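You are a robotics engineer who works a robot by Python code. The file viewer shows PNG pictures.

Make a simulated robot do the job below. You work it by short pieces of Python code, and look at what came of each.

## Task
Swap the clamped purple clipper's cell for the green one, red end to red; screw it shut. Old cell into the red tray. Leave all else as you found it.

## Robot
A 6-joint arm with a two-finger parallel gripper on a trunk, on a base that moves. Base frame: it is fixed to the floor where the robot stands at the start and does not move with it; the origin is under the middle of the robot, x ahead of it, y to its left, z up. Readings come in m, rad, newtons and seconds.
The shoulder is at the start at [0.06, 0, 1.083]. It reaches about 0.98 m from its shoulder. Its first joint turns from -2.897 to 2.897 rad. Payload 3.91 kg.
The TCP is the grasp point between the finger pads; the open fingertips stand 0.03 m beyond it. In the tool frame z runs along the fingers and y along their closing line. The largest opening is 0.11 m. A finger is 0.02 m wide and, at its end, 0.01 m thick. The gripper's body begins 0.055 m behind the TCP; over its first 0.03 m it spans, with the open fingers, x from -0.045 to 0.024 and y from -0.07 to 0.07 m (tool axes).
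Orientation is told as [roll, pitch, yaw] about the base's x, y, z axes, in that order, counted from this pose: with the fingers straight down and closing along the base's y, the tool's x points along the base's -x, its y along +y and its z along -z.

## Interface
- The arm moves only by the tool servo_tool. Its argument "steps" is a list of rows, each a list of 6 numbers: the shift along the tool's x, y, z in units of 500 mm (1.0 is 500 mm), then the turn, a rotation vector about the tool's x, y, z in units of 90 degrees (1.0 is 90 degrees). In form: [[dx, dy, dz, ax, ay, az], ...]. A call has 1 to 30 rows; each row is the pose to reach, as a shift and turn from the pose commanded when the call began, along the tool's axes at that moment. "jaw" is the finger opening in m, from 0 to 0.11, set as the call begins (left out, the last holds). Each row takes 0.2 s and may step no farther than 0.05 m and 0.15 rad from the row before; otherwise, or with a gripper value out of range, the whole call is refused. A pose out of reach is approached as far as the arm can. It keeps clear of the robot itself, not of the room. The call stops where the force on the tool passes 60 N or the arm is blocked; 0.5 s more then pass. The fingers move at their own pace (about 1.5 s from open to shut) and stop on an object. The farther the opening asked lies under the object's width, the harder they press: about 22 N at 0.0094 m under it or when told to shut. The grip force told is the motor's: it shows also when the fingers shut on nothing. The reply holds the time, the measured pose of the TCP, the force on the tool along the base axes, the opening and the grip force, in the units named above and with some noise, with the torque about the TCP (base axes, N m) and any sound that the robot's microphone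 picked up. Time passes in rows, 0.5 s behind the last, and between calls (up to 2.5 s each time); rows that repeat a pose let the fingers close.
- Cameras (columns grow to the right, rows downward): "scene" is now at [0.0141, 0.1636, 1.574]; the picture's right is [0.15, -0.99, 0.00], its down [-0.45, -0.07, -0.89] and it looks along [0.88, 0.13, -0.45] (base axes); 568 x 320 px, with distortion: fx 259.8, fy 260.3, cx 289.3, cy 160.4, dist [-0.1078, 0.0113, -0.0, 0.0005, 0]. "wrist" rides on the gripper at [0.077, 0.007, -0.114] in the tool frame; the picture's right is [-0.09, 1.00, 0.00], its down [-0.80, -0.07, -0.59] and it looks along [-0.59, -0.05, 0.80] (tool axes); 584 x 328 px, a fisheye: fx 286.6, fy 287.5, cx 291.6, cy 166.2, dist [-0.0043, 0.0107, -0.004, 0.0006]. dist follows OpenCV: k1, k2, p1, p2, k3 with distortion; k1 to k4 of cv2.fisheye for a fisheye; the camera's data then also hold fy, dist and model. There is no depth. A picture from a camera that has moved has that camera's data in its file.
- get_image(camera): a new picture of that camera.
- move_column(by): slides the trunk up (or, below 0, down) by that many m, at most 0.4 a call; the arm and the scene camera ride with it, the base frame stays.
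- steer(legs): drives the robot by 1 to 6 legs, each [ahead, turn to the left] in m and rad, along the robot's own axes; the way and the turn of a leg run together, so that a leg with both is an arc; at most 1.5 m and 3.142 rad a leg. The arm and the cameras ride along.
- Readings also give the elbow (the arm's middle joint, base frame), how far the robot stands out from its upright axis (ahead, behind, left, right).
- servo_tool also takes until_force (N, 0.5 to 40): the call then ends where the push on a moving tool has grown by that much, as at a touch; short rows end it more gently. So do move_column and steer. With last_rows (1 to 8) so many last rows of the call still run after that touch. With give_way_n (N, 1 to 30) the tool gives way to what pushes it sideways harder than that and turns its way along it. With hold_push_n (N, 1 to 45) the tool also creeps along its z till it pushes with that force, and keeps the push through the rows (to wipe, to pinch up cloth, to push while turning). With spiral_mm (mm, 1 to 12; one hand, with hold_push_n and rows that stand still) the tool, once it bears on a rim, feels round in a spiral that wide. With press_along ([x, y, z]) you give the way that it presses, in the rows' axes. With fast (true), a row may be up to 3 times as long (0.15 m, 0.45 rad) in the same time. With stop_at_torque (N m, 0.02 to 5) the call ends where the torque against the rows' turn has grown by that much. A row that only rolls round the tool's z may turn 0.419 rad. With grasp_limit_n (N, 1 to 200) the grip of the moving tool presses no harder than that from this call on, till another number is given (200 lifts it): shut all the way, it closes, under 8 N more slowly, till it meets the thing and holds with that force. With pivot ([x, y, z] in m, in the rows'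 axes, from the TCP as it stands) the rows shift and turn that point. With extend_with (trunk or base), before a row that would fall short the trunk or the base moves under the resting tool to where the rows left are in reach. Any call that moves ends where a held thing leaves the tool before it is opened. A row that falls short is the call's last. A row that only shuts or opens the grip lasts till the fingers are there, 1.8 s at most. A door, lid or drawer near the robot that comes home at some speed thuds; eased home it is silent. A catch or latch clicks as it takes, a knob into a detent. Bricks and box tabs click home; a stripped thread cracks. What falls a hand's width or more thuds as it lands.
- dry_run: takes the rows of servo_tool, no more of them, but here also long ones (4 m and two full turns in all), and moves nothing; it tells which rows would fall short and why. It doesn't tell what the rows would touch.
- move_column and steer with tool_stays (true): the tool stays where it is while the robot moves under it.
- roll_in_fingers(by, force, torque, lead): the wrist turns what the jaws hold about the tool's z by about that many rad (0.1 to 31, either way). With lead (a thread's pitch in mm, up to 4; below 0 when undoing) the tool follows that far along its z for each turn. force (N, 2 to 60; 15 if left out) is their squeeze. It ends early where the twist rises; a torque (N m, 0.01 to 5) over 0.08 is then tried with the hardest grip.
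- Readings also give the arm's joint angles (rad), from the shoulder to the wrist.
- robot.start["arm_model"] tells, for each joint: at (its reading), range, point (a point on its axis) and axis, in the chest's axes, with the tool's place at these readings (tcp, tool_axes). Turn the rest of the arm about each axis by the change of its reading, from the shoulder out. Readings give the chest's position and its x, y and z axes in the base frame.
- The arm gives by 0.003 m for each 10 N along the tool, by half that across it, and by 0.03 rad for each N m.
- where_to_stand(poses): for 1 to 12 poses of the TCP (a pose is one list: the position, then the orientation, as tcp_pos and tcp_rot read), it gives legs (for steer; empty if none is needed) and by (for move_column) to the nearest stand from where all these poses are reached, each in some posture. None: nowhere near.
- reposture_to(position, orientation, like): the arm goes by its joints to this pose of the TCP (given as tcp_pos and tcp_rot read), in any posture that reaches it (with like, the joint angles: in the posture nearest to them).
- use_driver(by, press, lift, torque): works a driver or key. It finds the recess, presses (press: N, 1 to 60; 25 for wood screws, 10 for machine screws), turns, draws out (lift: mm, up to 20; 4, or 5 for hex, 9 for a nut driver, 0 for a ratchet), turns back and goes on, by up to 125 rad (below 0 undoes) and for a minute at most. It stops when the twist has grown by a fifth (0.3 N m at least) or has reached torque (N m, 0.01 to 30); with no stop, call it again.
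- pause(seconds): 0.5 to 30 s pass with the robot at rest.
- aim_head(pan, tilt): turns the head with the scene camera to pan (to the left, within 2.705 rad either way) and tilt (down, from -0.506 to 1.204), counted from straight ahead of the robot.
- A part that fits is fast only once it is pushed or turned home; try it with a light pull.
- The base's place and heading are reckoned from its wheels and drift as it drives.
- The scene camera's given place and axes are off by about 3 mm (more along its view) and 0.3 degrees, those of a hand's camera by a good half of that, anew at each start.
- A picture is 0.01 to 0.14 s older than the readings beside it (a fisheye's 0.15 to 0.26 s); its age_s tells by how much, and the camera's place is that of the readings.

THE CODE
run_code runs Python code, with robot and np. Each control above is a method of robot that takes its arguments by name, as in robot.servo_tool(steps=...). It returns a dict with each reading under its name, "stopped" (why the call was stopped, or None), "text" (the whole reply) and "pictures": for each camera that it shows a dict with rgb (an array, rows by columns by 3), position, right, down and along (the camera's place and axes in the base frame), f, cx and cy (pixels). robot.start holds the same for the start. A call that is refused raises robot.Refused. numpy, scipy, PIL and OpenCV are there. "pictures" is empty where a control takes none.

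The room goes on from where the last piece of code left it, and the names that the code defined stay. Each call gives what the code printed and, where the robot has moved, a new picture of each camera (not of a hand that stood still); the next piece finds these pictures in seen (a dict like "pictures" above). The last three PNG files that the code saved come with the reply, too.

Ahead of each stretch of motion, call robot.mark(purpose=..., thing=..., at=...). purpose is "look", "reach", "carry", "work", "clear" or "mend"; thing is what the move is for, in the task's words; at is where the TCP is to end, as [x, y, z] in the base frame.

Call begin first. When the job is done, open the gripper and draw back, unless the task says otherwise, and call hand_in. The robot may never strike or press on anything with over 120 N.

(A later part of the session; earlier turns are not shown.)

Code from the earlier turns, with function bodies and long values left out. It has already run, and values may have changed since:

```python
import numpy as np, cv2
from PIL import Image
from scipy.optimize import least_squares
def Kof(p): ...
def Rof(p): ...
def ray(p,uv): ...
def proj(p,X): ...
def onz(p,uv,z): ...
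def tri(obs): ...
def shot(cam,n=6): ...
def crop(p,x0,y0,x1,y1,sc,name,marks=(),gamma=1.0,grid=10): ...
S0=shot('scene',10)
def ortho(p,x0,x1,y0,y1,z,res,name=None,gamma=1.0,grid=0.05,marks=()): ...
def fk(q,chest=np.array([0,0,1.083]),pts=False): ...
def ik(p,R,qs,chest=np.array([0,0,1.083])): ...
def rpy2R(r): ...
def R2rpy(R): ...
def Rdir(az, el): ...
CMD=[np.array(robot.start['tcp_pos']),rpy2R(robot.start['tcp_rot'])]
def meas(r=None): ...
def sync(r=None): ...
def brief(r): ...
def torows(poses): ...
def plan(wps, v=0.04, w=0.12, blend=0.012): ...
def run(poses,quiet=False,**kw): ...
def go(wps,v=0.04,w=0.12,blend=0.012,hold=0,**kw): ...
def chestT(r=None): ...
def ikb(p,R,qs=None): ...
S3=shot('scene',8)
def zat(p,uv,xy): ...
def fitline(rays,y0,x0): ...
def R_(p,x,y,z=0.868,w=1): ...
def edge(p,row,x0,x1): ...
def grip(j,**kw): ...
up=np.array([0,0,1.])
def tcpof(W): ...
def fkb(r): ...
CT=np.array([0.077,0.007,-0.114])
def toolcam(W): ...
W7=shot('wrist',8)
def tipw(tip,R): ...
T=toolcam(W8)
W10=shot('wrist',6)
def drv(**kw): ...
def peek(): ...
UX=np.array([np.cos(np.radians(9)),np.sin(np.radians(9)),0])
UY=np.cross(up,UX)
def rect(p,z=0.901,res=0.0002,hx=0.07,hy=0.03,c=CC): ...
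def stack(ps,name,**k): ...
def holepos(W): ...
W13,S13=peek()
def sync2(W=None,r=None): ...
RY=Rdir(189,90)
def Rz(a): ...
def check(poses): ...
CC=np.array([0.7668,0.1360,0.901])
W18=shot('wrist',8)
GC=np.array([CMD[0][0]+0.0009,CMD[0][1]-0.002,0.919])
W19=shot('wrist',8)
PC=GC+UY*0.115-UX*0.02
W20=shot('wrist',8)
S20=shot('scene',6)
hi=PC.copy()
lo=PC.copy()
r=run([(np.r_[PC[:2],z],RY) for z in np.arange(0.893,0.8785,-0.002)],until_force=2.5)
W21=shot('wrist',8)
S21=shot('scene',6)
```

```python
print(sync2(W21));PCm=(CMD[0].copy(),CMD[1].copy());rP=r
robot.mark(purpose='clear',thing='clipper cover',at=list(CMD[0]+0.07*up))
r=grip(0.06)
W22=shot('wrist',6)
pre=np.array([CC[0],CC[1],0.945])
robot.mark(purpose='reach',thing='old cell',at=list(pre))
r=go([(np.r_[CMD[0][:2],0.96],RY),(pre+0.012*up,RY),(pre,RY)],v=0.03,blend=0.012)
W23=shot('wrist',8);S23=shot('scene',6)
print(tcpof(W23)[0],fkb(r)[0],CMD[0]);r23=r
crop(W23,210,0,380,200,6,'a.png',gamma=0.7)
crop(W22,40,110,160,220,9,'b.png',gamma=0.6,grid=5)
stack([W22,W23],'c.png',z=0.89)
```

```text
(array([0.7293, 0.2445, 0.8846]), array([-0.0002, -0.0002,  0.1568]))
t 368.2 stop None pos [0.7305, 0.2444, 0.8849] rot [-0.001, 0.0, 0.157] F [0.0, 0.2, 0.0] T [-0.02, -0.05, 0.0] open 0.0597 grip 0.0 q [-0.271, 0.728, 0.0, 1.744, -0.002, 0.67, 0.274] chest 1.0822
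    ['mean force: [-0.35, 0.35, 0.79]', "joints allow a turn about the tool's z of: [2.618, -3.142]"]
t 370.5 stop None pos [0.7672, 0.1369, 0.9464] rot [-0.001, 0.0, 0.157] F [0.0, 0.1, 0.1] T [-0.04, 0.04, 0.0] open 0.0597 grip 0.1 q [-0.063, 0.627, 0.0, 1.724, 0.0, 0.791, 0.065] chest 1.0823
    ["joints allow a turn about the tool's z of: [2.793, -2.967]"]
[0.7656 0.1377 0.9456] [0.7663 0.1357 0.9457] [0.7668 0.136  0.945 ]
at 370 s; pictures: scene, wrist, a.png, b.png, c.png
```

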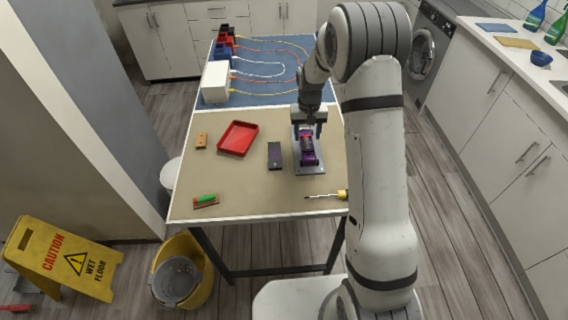

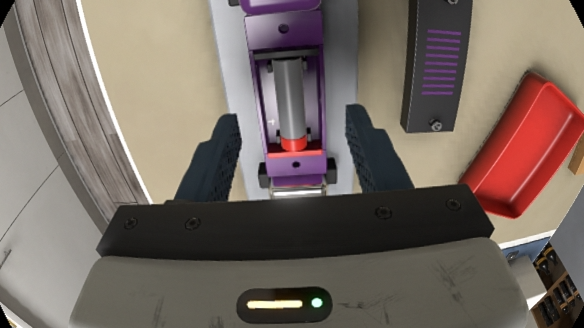

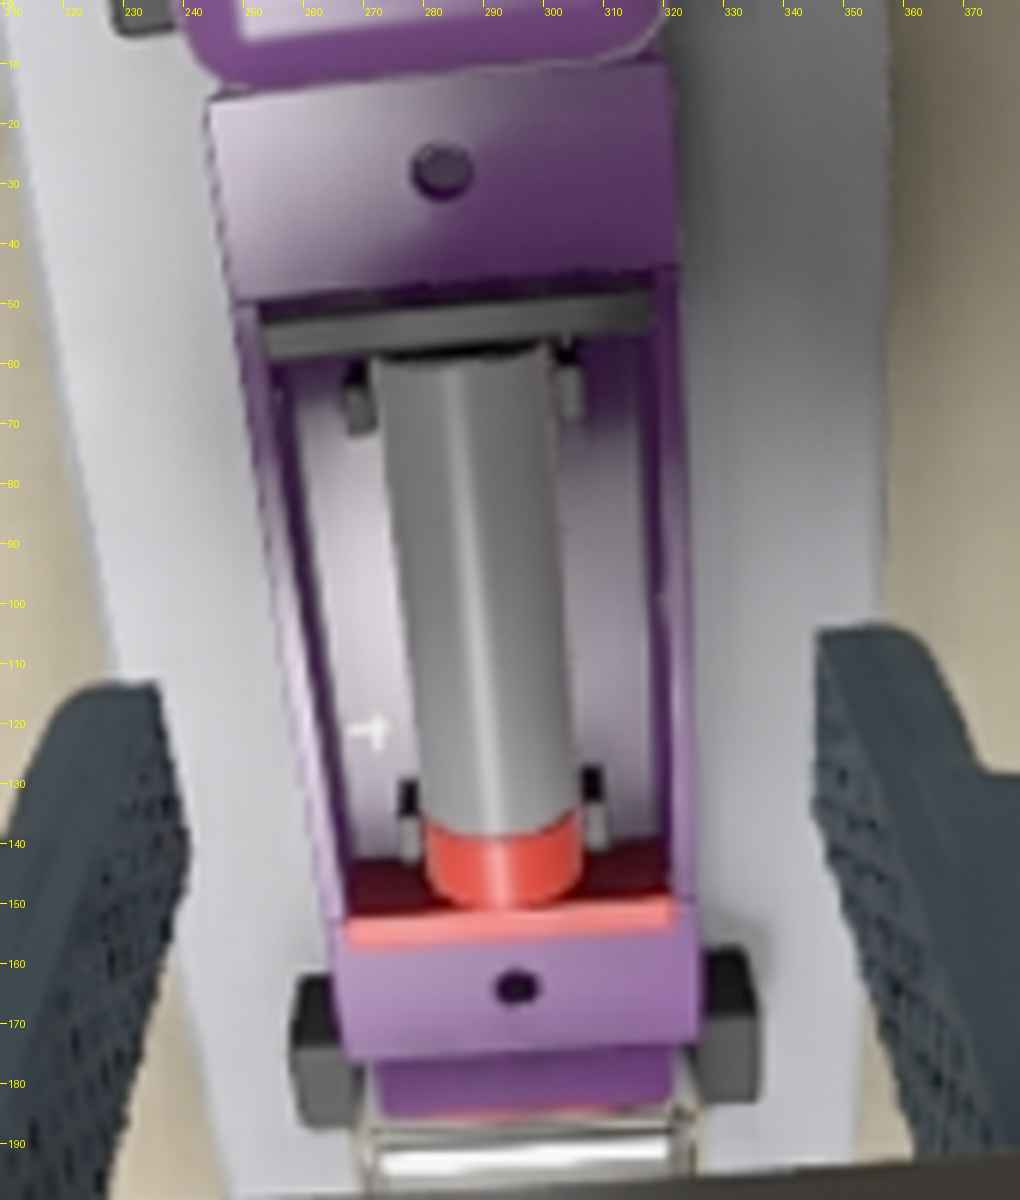

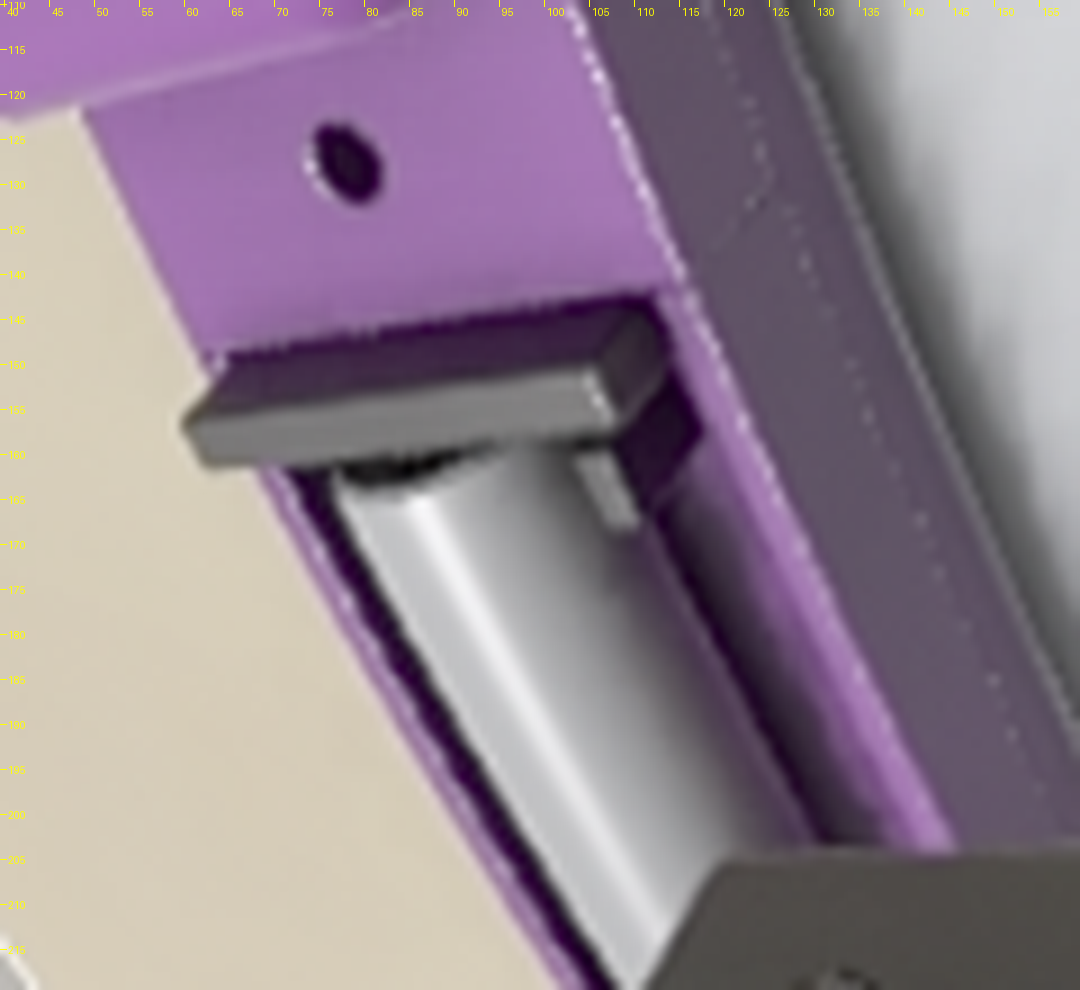

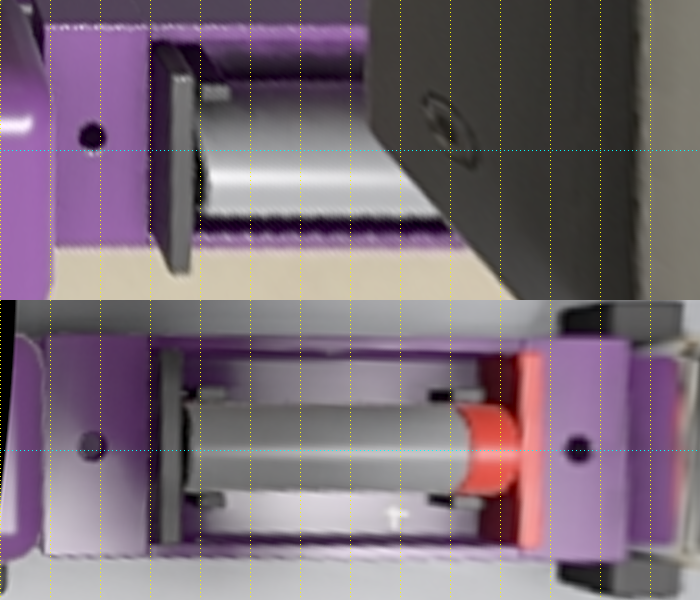

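```python
def camfk(W,r,off=np.array([0.0003,0.0007,0])):
    p,R=fkb(r);q=dict(W);q['position']=p+off+tcpof(W)[1]@CT;return q
A=camfk(W22,rP);B=camfk(W23,r23)
def loc(X): return np.round(1000*np.array([(X-CC)@UX,(X-CC)@UY,X[2]]),1)
for k,a,b in[('hole',(78.2,127.6),(283.1,28.1)),('corner NR',(48.4,121.8),(244,15.8)),('bay NL outer',(115.3,141.3),(322.7,43.6)),('bay NL inner',(112,142),(318,43.8)),('bay NR outer',(61.8,149),(248.3,49.7)),
  ('plate top L near',(105.3,150.1),(318.3,48.7)),('plate top L far',(108.6,157.6),(318.6,54.6)),('plate top R near',(59.8,156.6),(253,54)),('plate top R far',(62.3,161.4),(253.8,60)),('clip far',(108.8,168.2),(304.7,69))]:
    X,e=tri([(A,a),(B,b)]);print(k,loc(X),e)
def fitcyl(obs,x0,fixr=None):
    def f(v):
        a=CC+UY*v[0];a[2]=v[1];out=[]
        for p,uv in obs:
            o,e=ray(p,uv);n=np.cross(UX,e);n/=np.linalg.norm(n);out.append(abs((o-a)@n)-(fixr or v[2]))
        return out
    s=least_squares(f,x0);return s.x,s.fun
print(fitcyl([(A,(76.5,165)),(A,(92,195)),(A,(107,217)),(B,(271.5,61)),(B,(301,59)),(B,(276.3,100)),(B,(303.8,100)),(B,(280.3,138)),(B,(306.2,136))],[0,0.888,0.009]))
for uv,z in[((295.5,164),.886),((283.1,28.1),.886),((318.7,100),.886),((324,100),.886),((260.5,100),.886),((255,100),.886),((294,150.7),.897),((294,155.8),.897),((286,57),.897),((286,59.5),.897)]: print(uv,loc(onz(B,uv,z)))
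crop(W23,235,35,335,170,9,'a.png',gamma=0.55,grid=5)
crop(W23,335,90,435,200,9,'b.png',gamma=0.55,grid=5,marks=[proj(T,[a,0.0597/2+b,z]) for a in(0.01,) for b in(0,0.005,0.01,0.015,0.02) for z in(0.03,0.025,0.02,0.01,0,-0.02)])
```

```text
hole [-50.1   0.  886.1] [array([-0.22, -0.35]), array([0.15, 0.43])]
corner NR [-59.2 -21.6 887.2] [array([-1.46, -2.08]), array([0.87, 2.47])]
bay NL outer [-38.8  22.9 886.8] [array([-0.21, -0.36]), array([0.16, 0.46])]
bay NL inner [-38.6  20.1 886.4] [array([-0.33, -0.56]), array([0.25, 0.7 ])]
bay NR outer [-38.9 -22.4 885.9] [array([-0.3 , -0.45]), array([0.2 , 0.51])]
plate top L near [-37.6  19.4 893.2] [array([0.08, 0.14]), array([-0.06, -0.18])]
plate top L far [-33.6  19.5 893.5] [array([-0.3, -0.5]), array([0.23, 0.62])]
plate top R near [-37.6 -18.9 892.8] [array([-0.12, -0.17]), array([0.08, 0.2 ])]
plate top R far [-34.  -19.  892.7] [array([0.05, 0.07]), array([-0.03, -0.08])]
clip far [-23.5  10.9 888.2] [array([-0.28, -0.47]), array([0.23, 0.56])]
(array([-0.0001,  0.8881,  0.0089]), array([-0.0002,  0.0005, -0.0003, -0.0001,  0.0002, -0.0002, -0.    ,
        0.0003, -0.0002]))
(295.5, 164) [ 49.1  -0.8 886. ]
(283.1, 28.1) [-50.4  -0.  886. ]
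(318.7, 100) [ -1.2  18.6 886. ]
(324, 100) [ -1.  22. 886.]
(260.5, 100) [ -4.6 -19.5 886. ]
(255, 100) [ -5.  -23.1 886. ]
(294, 150.7) [ 29.9  -0.4 897. ]
(294, 155.8) [ 34.   -0.7 897. ]
(286, 57) [-34.9   0.4 897. ]
(286, 59.5) [-33.4   0.3 897. ]
at 370 s; pictures: a.png, b.png
```

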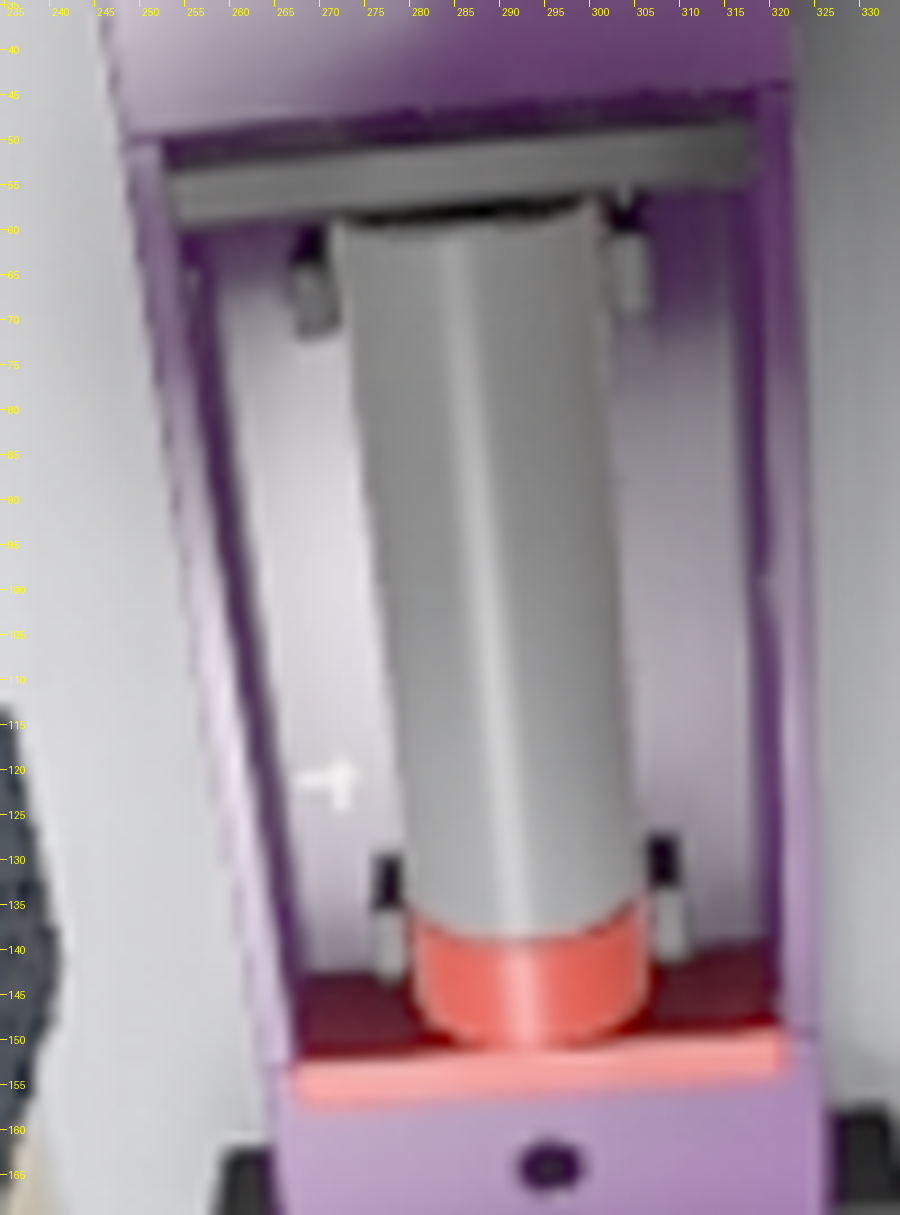

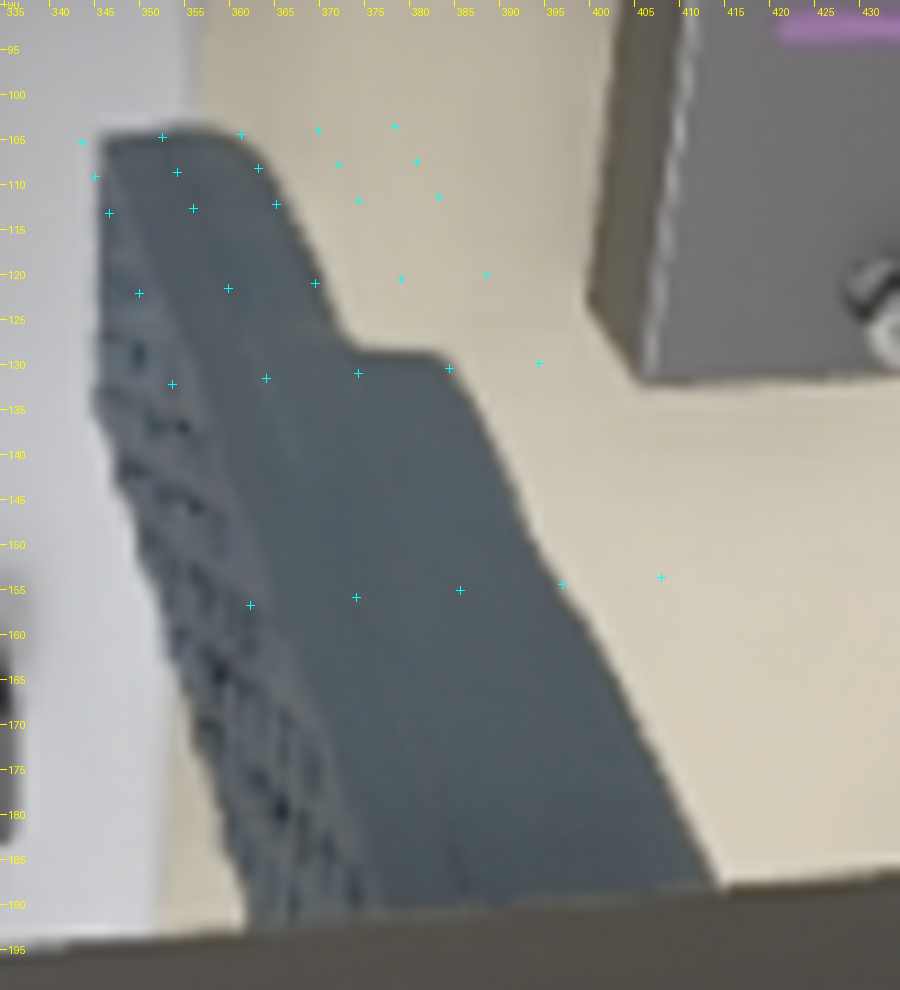

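```python
GB=np.array([0.7665,0.1356,0.9163])
robot.mark(purpose='reach',thing='old cell',at=list(GB))
r=run([(np.r_[GB[:2],z],RY) for z in(0.941,0.936,0.931,0.926,0.922,0.919,0.9175,0.9163)],jaw=0.029,until_force=3)
W24a=shot('wrist',4)
r=grip(0.0,grasp_limit_n=15)
W24=shot('wrist',8);r24=r
print(tcpof(W24)[0],fkb(r)[0],CMD[0])
crop(W24,210,0,380,200,6,'a.png',gamma=0.7)
```

```text
t 372.4 stop None pos [0.7669, 0.1369, 0.9192] rot [0.001, 0.001, 0.159] F [-0.3, -0.4, -0.8] T [0.01, -0.01, -0.01] open 0.0292 grip 0.0 q [-0.065, 0.672, 0.0, 1.731, 0.0, 0.74, 0.068] chest 1.0823
    ["joints allow a turn about the tool's z of: [2.793, -2.967]"]
t 373.3 stop None pos [0.767, 0.1366, 0.919] rot [-0.004, 0.004, 0.157] F [0.5, -2.7, 0.3] T [-0.08, 0.0, -0.01] open 0.0166 grip 13.7 q [-0.065, 0.674, 0.0, 1.73, -0.005, 0.742, 0.072] chest 1.0822
    ['mean force: [0.07, -1.94, 0.0]', "joints allow a turn about the tool's z of: [2.793, -2.967]"]
[0.7664 0.1359 0.9191] [0.7666 0.1359 0.9177] [0.7665 0.1356 0.9163]
at 373 s; pictures: scene, wrist, a.png
```

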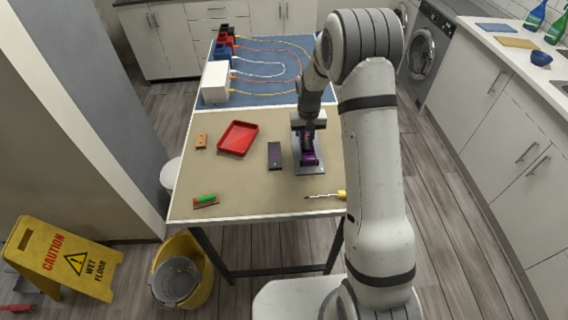

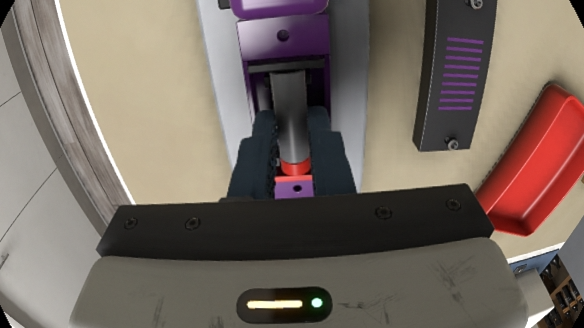

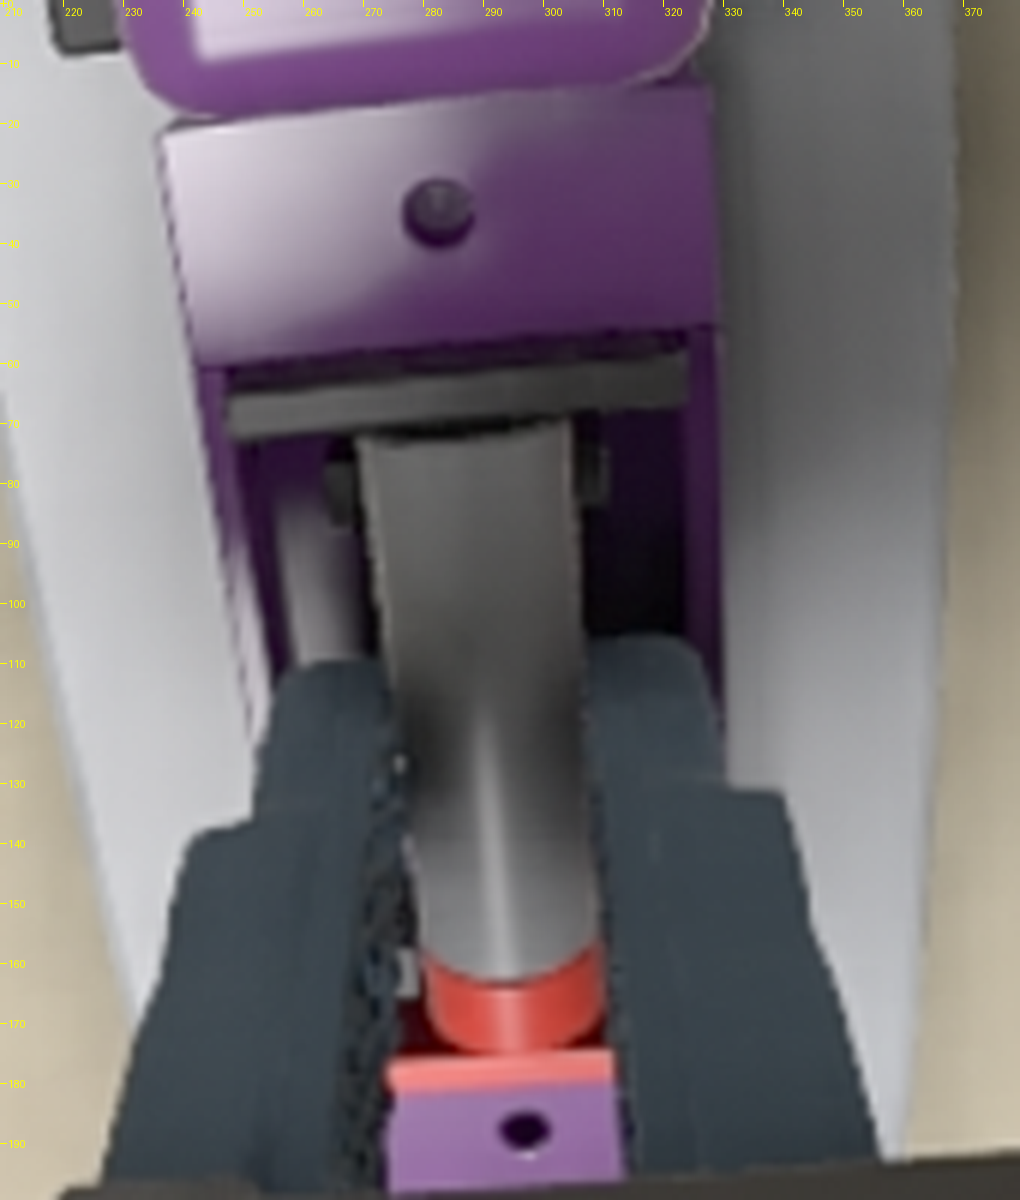

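```python
robot.mark(purpose='mend',thing='old cell',at=list(GB))
r=grip(0.022)
b=CMD[0]-UY*0.0005
r=run([(b-z*up,RY) for z in(0.001,0.002,0.003)],until_force=2.5)
print(fkb(r)[0])
r=grip(0.0,grasp_limit_n=15)
W25=shot('wrist',8);r25=r
print(tcpof(W25)[0],fkb(r)[0],CMD[0])
crop(W25,210,0,380,200,6,'a.png',gamma=0.7)
```

```text
t 374.6 stop None pos [0.7663, 0.1371, 0.9199] rot [-0.005, 0.004, 0.157] F [-1.0, 0.0, 0.1] T [0.03, -0.01, 0.01] open 0.0222 grip 0.1 q [-0.066, 0.672, 0.0, 1.73, -0.007, 0.742, 0.075] chest 1.0823
    ['mean force: [-0.11, -0.87, -0.3]', "joints allow a turn about the tool's z of: [2.793, -2.967]"]
t 375.7 stop stopped in row 3: the force on the tool changed by as much as was asked; the commanded pose now lies on the row's line, as far along as the tool got pos [0.7677, 0.135, 0.9173] rot [-0.004, 0.004, 0.157] F [-0.8, -0.3, 0.6] T [0.04, 0.0, 0.01] open 0.0222 grip 0.1 q [-0.065, 0.675, 0.0, 1.73, -0.005, 0.738, 0.072] chest 1.0822
    ["joints allow a turn about the tool's z of: [2.967, -2.967]", "stopped in row 3: the force on the tool changed by as much as was asked; the commanded pose now lies on the row's line, as far along as the tool got"]
[0.7671 0.1362 0.9173]
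t 376.5 stop None pos [0.7678, 0.1346, 0.9173] rot [-0.004, 0.004, 0.157] F [0.5, 0.0, 1.3] T [0.0, 0.01, 0.0] open 0.0171 grip 14.4 q [-0.063, 0.675, 0.0, 1.73, -0.003, 0.738, 0.068] chest 1.0823
    ['mean force: [-0.63, 0.79, 0.72]', "joints allow a turn about the tool's z of: [2.967, -2.967]"]
[0.7668 0.1374 0.9166] [0.7673 0.1354 0.9174] [0.7677 0.135  0.9173]
at 377 s; pictures: scene, wrist, a.png
```

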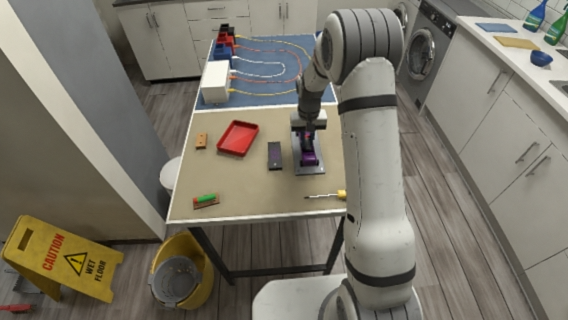

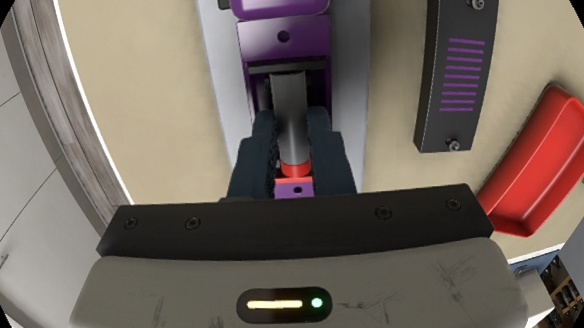

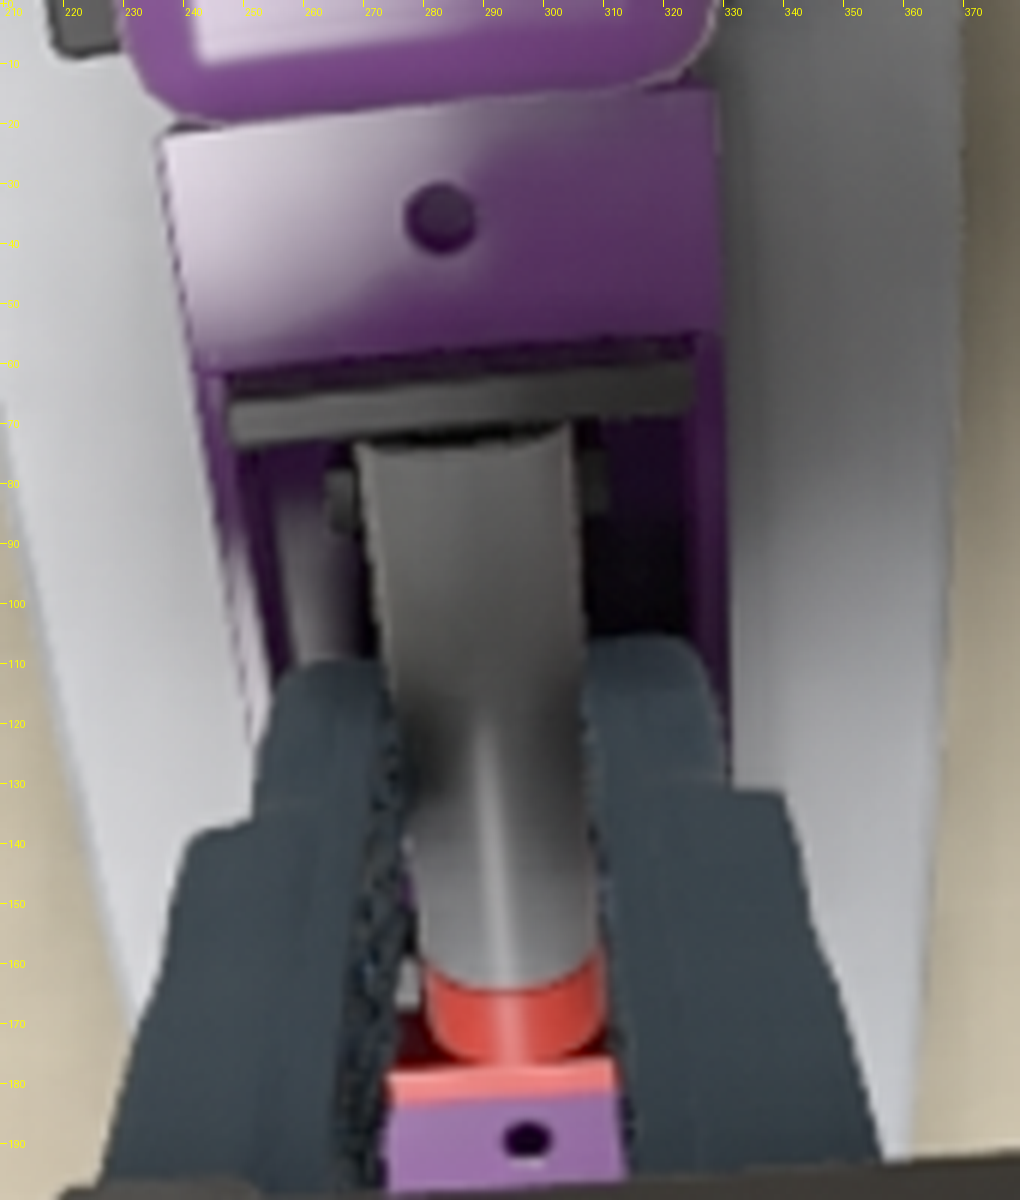

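```python
print(sync2(W25));GBm=(CMD[0].copy(),CMD[1].copy())
PTR=np.array([0.790,0.391,0.891]);RT=Rdir(180,90)
robot.mark(purpose='carry',thing='old cell',at=list(PTR))
b=CMD[0].copy()
r=run([(b+z*up,CMD[1]) for z in(0.002,0.005,0.009,0.014,0.019,0.024)],until_force=12)
W26=shot('wrist',6)
print(fkb(r)[0],CMD[0])
crop(W26,210,0,380,200,5,'a.png',gamma=0.7)
ims=[ortho(p,0.68,0.92,0.29,0.49,0.877,0.0004,grid=0.02,marks=[PTR]) for p in(W13,W10)]
Image.fromarray(np.hstack([np.array(i) for i in ims])).save('b.png')
```

```text
(array([0.7674, 0.1361, 0.9172]), array([-0.0023,  0.0025,  0.1565]))
t 378.1 stop None pos [0.7669, 0.1375, 0.9416] rot [-0.004, 0.004, 0.157] F [-0.7, 0.1, -1.3] T [0.02, 0.01, 0.01] open 0.0171 grip 13.7 q [-0.066, 0.635, 0.0, 1.723, -0.005, 0.787, 0.072] chest 1.0823
    ["joints allow a turn about the tool's z of: [2.793, -2.967]", 'heard: pop']
[0.7662 0.1367 0.9416] [0.7674 0.1361 0.9412]
at 378 s; pictures: scene, wrist, a.png, b.png
```

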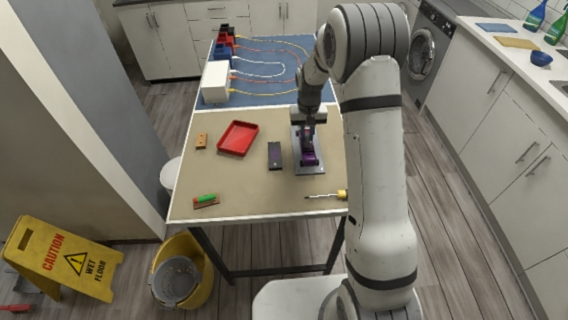

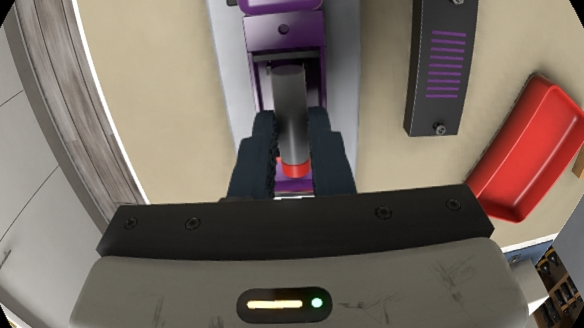

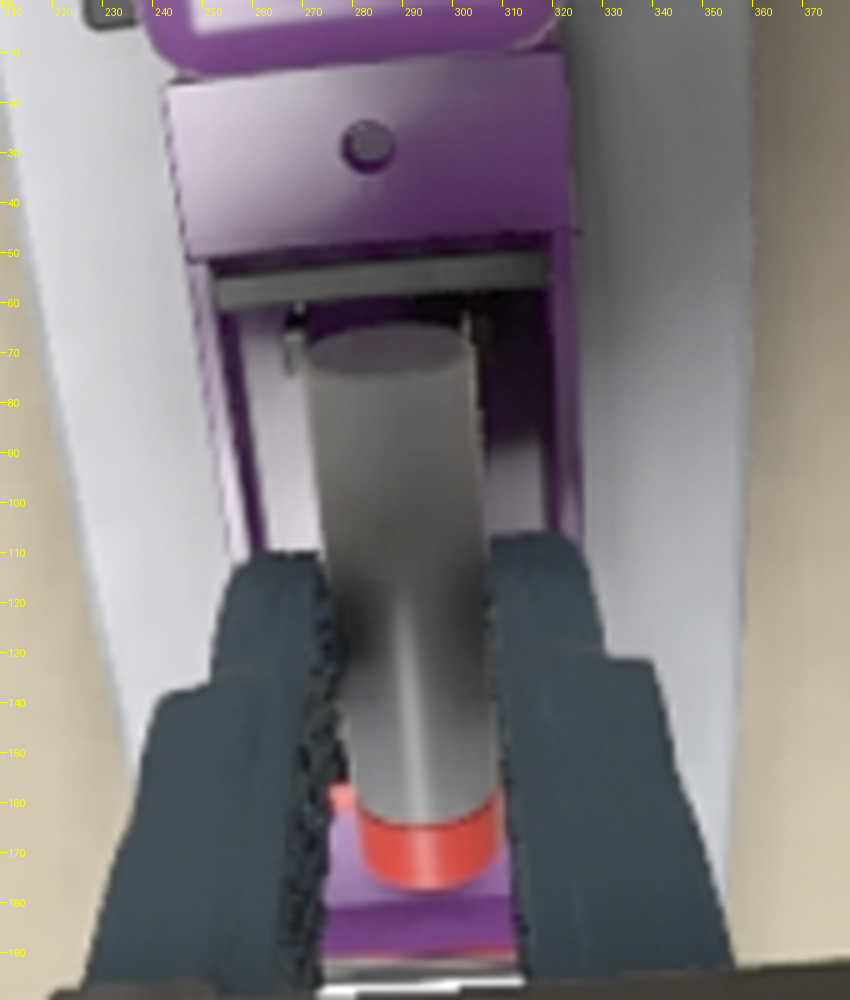

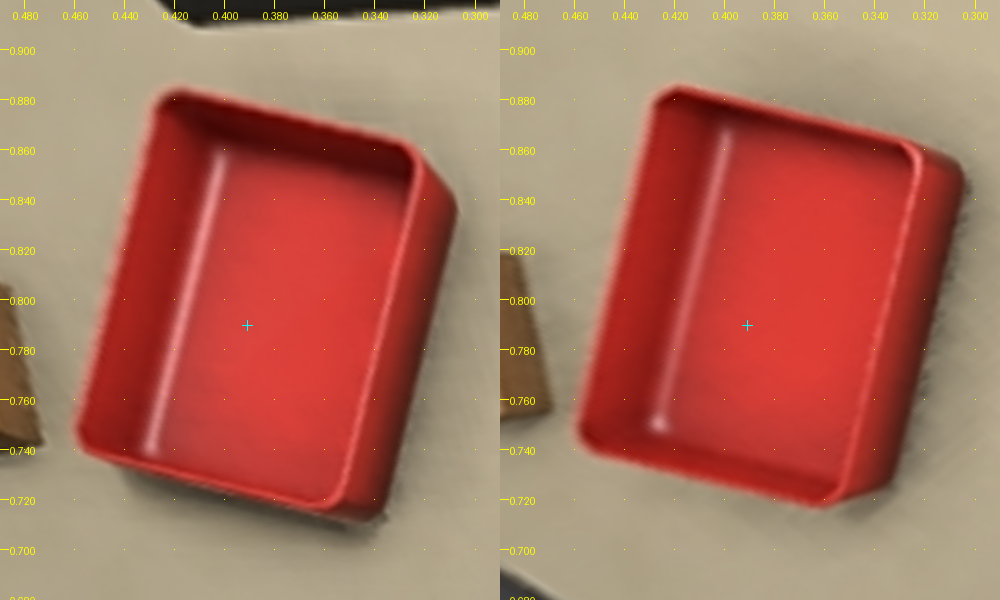

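```python
b=CMD[0].copy()
r=go([(b+0.016*up,RY),(np.r_[PTR[:2],0.955],RT),(np.r_[PTR[:2],0.900],RT)],v=0.035,blend=0.012)
r=run([(np.r_[PTR[:2],z],RT) for z in np.arange(0.897,0.884,-0.002)],until_force=2.5)
W27=shot('wrist',4);S27=shot('scene',6)
print(fkb(r)[0])
ims=[ortho(p,0.48,0.58,0.37,0.50,0.866,0.00025,grid=0.02) for p in(S0,S3)]
Image.fromarray(np.hstack([np.array(i) for i in ims])).save('b.png')
crop(W7,275,0,325,30,16,'a.png',grid=5)
```

```text
t 381.1 stop None pos [0.7893, 0.393, 0.8992] rot [0.005, -0.001, 0.002] F [-0.3, -0.2, 0.0] T [-0.02, -0.03, 0.02] open 0.0171 grip 14.0 q [-0.429, 0.969, 0.0, 1.194, 0.003, 0.977, 0.583] chest 1.0823
    ["joints allow a turn about the tool's z of: [2.269, -3.491]"]
t 382.3 stop stopped in row 4: the force on the tool changed by as much as was asked; the commanded pose now lies on the row's line, as far along as the tool got pos [0.7905, 0.3912, 0.8948] rot [0.005, 0.0, 0.002] F [0.3, -0.3, 2.2] T [-0.02, 0.0, 0.0] open 0.0171 grip 14.1 q [-0.429, 0.972, 0.0, 1.197, 0.003, 0.972, 0.583] chest 1.0822
    ["joints allow a turn about the tool's z of: [2.269, -3.491]", "stopped in row 4: the force on the tool changed by as much as was asked; the commanded pose now lies on the row's line, as far along as the tool got"]
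[0.7895 0.3905 0.8944]
at 382 s; pictures: scene, wrist, b.png, a.png
```

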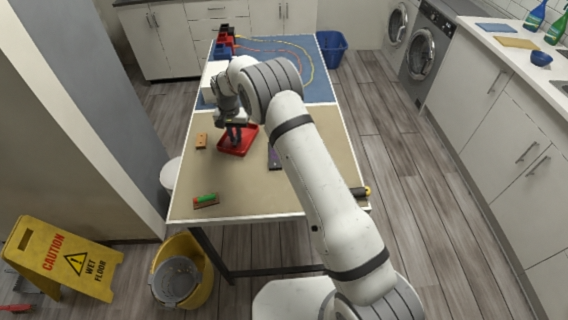

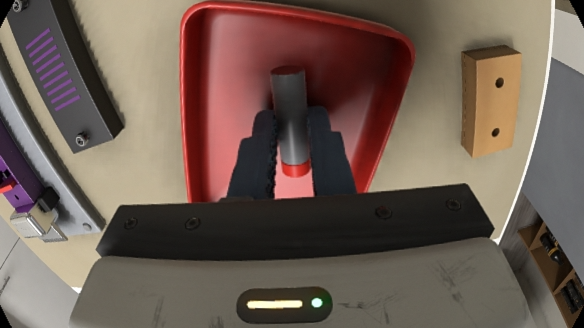

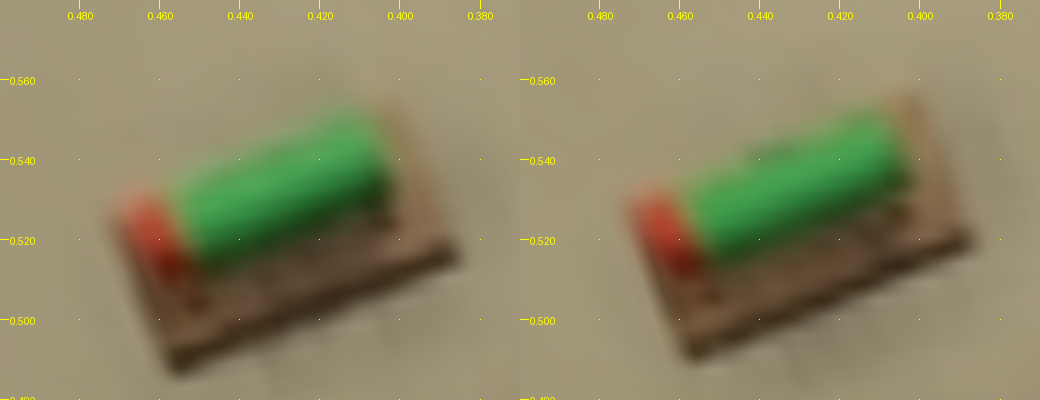

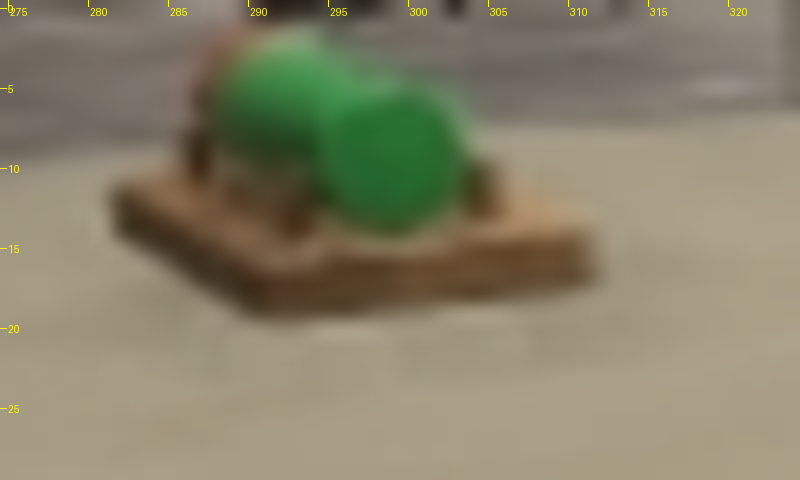

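```python
print(sync2(W27))
print(tri([(W7,(298.8,9.7)),(S3,proj(S3,[0.542,0.404,0.866]))]))
robot.mark(purpose='clear',thing='old cell',at=list(CMD[0]+0.05*up))
r=grip(0.034)
RG=Rdir(289.3,90);pre=np.array([0.532,0.436,0.925])
ps=plan([(np.r_[CMD[0][:2],0.955],RT),(pre+0.025*up,Rdir(284,90)),(pre,RG)],v=0.04,w=0.135,blend=0.012);check(ps)
robot.mark(purpose='reach',thing='green cell',at=list(pre))
r=run(ps)
W28=shot('wrist',8);S28=shot('scene',6);r28=r
print(tcpof(W28)[0],fkb(r)[0],CMD[0])
crop(W28,220,30,370,190,7,'a.png',gamma=0.7)
```

```text
(array([0.7897, 0.3915, 0.8946]), array([0.0036, 0.0009, 0.0033]))
(array([0.5465, 0.4048, 0.8712]), [array([-1.02,  0.86]), array([-0.25, -2.18])])
t 382.9 stop None pos [0.7884, 0.3913, 0.8941] rot [0.005, 0.0, 0.002] F [-0.3, 0.3, 0.6] T [0.01, -0.03, -0.01] open 0.0341 grip 0.1 q [-0.431, 0.97, 0.0, 1.201, 0.003, 0.97, 0.583] chest 1.0822
    ['mean force: [0.29, 0.29, 0.54]', "joints allow a turn about the tool's z of: [2.269, -3.491]"]
rows 18 min [-0.7835  0.5649  0.      1.1814 -0.0001  0.6919 -0.9645] max [-0.4301  0.9556  0.      1.8488  0.0033  1.0581  0.5883] step [0.0309 0.0422 0.     0.0692 0.0018 0.0433 0.1121]
t 387.0 stop None pos [0.5278, 0.4355, 0.9275] rot [-0.002, 0.002, 1.908] F [1.5, -0.7, 0.9] T [0.01, -0.02, 0.03] open 0.0341 grip 0.0 q [-0.791, 0.597, 0.0, 1.855, -0.005, 0.689, -0.953] chest 1.0823
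    ["joints allow a turn about the tool's z of: [3.84, -1.92]"]
[0.5279 0.4374 0.9263] [0.5283 0.4366 0.9256] [0.532 0.436 0.925]
at 387 s; pictures: scene, wrist, a.png
```

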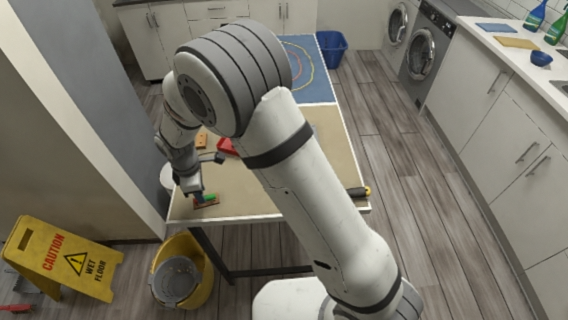

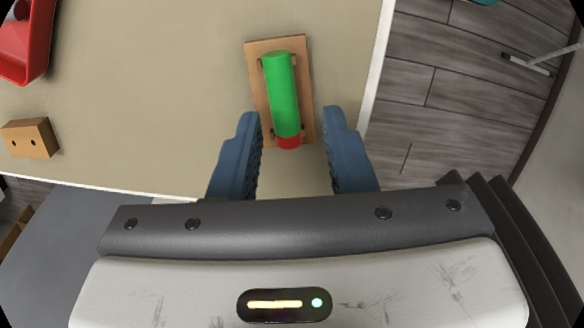

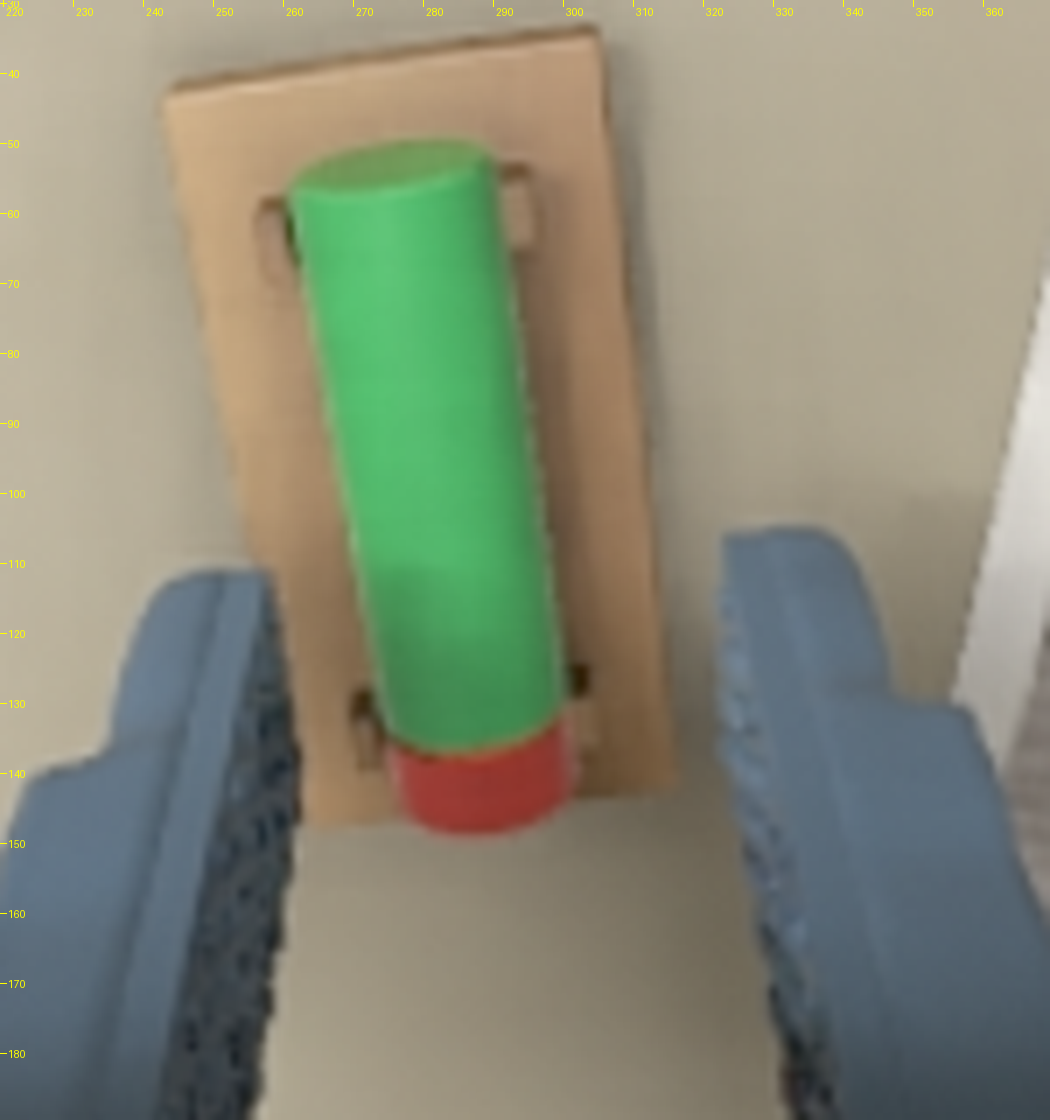

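```python
def cellpts(v,L,Lr):
    c=np.array(v[:3]);d=np.array([-np.cos(v[3]),np.sin(v[3]),0]);t=np.array([0,0,-0.009])
    return np.array([c-d*L/2,c-d*L/2+t,c+d*(L/2-Lr)+t,c+d*L/2+t])
old=np.array([(287.3,69.5),(287.5,74.6),(294,164.6),(295,177.3)])
so=least_squares(lambda v:(proj(T,cellpts(v,0.065,v[4]))-old).ravel(),[0,0,0.029,0,0.01]);print(so.x,so.fun)
new=np.array([(275.3,53.6),(275.0,57.3),(286.3,137.3),(288,148.6)])
sn=least_squares(lambda v:(proj(T,cellpts(v,0.065,so.x[4]))-new).ravel(),[0,0,0.06,0]);print(sn.x,sn.fun)
print(sync2(W28));print(CMD[0]+CMD[1]@sn.x[:3])
Wc=camfk(W28,r28)
print(tri([(Wc,(275.3,53.6)),(W7,(298.8,9.7))]))
print(tri([(Wc,(305,35)),(W7,(290.5,16.3))]),tri([(Wc,(304.5,33)),(W7,(290.7,19.6))]))
for u in[(261.5,60),(290.8,58),(274,130),(300,128)]: print(onz(Wc,u,0.865))
```

```text
[-0.0005 -0.      0.0325 -0.0226  0.0097] [ 0.2315 -0.0886 -0.2227  0.0886  0.0316 -0.0023 -0.0281 -0.0039]
[ 0.0016 -0.006   0.0618  0.0268] [ 0.2574  0.0505 -0.2428 -0.0086 -0.0165 -0.3318  0.0141  0.2971]
(array([0.5282, 0.4369, 0.9262]), array([-0.0018,  0.0022,  1.9075]))
[0.5346 0.4372 0.8645]
(array([0.5468, 0.405 , 0.8726]), [array([-0.28, -0.03]), array([-0.85,  0.1 ])])
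(array([0.5322, 0.3914, 0.8633]), [array([-0.39, -0.05]), array([-1.17,  0.03])]) (array([0.5323, 0.3912, 0.8571]), [array([-0.36, -0.04]), array([-1.03,  0.03])])
[0.5541 0.413  0.865 ]
[0.5367 0.4074 0.865 ]
[0.5355 0.4601 0.865 ]
[0.5184 0.4541 0.865 ]
at 387 s; pictures: none, as the robot has not moved
```

```python
RG=Rdir(291.2,90);GG=np.array([0.5347,0.4368,0.8963])
robot.mark(purpose='reach',thing='green cell',at=list(GG))
r=go([(GG+0.012*up,RG),(GG,RG)],v=0.012,blend=0.004,jaw=0.030)
W29=shot('wrist',8);r29=r
print(tcpof(W29)[0],fkb(r)[0],CMD[0])
crop(W29,220,40,370,200,7,'a.png',gamma=0.7,marks=old)
```

```text
t 388.5 stop None pos [0.537, 0.4365, 0.8966] rot [0.0, 0.004, 1.937] F [-0.4, 0.2, 0.4] T [-0.01, 0.01, 0.03] open 0.0299 grip 0.0 q [-0.777, 0.656, 0.0, 1.848, -0.005, 0.639, -0.997] chest 1.0823
    ["joints allow a turn about the tool's z of: [4.014, -1.92]"]
[0.5367 0.4368 0.8978] [0.5361 0.4351 0.8965] [0.5347 0.4368 0.8963]
at 388 s; pictures: scene, wrist, a.png
```

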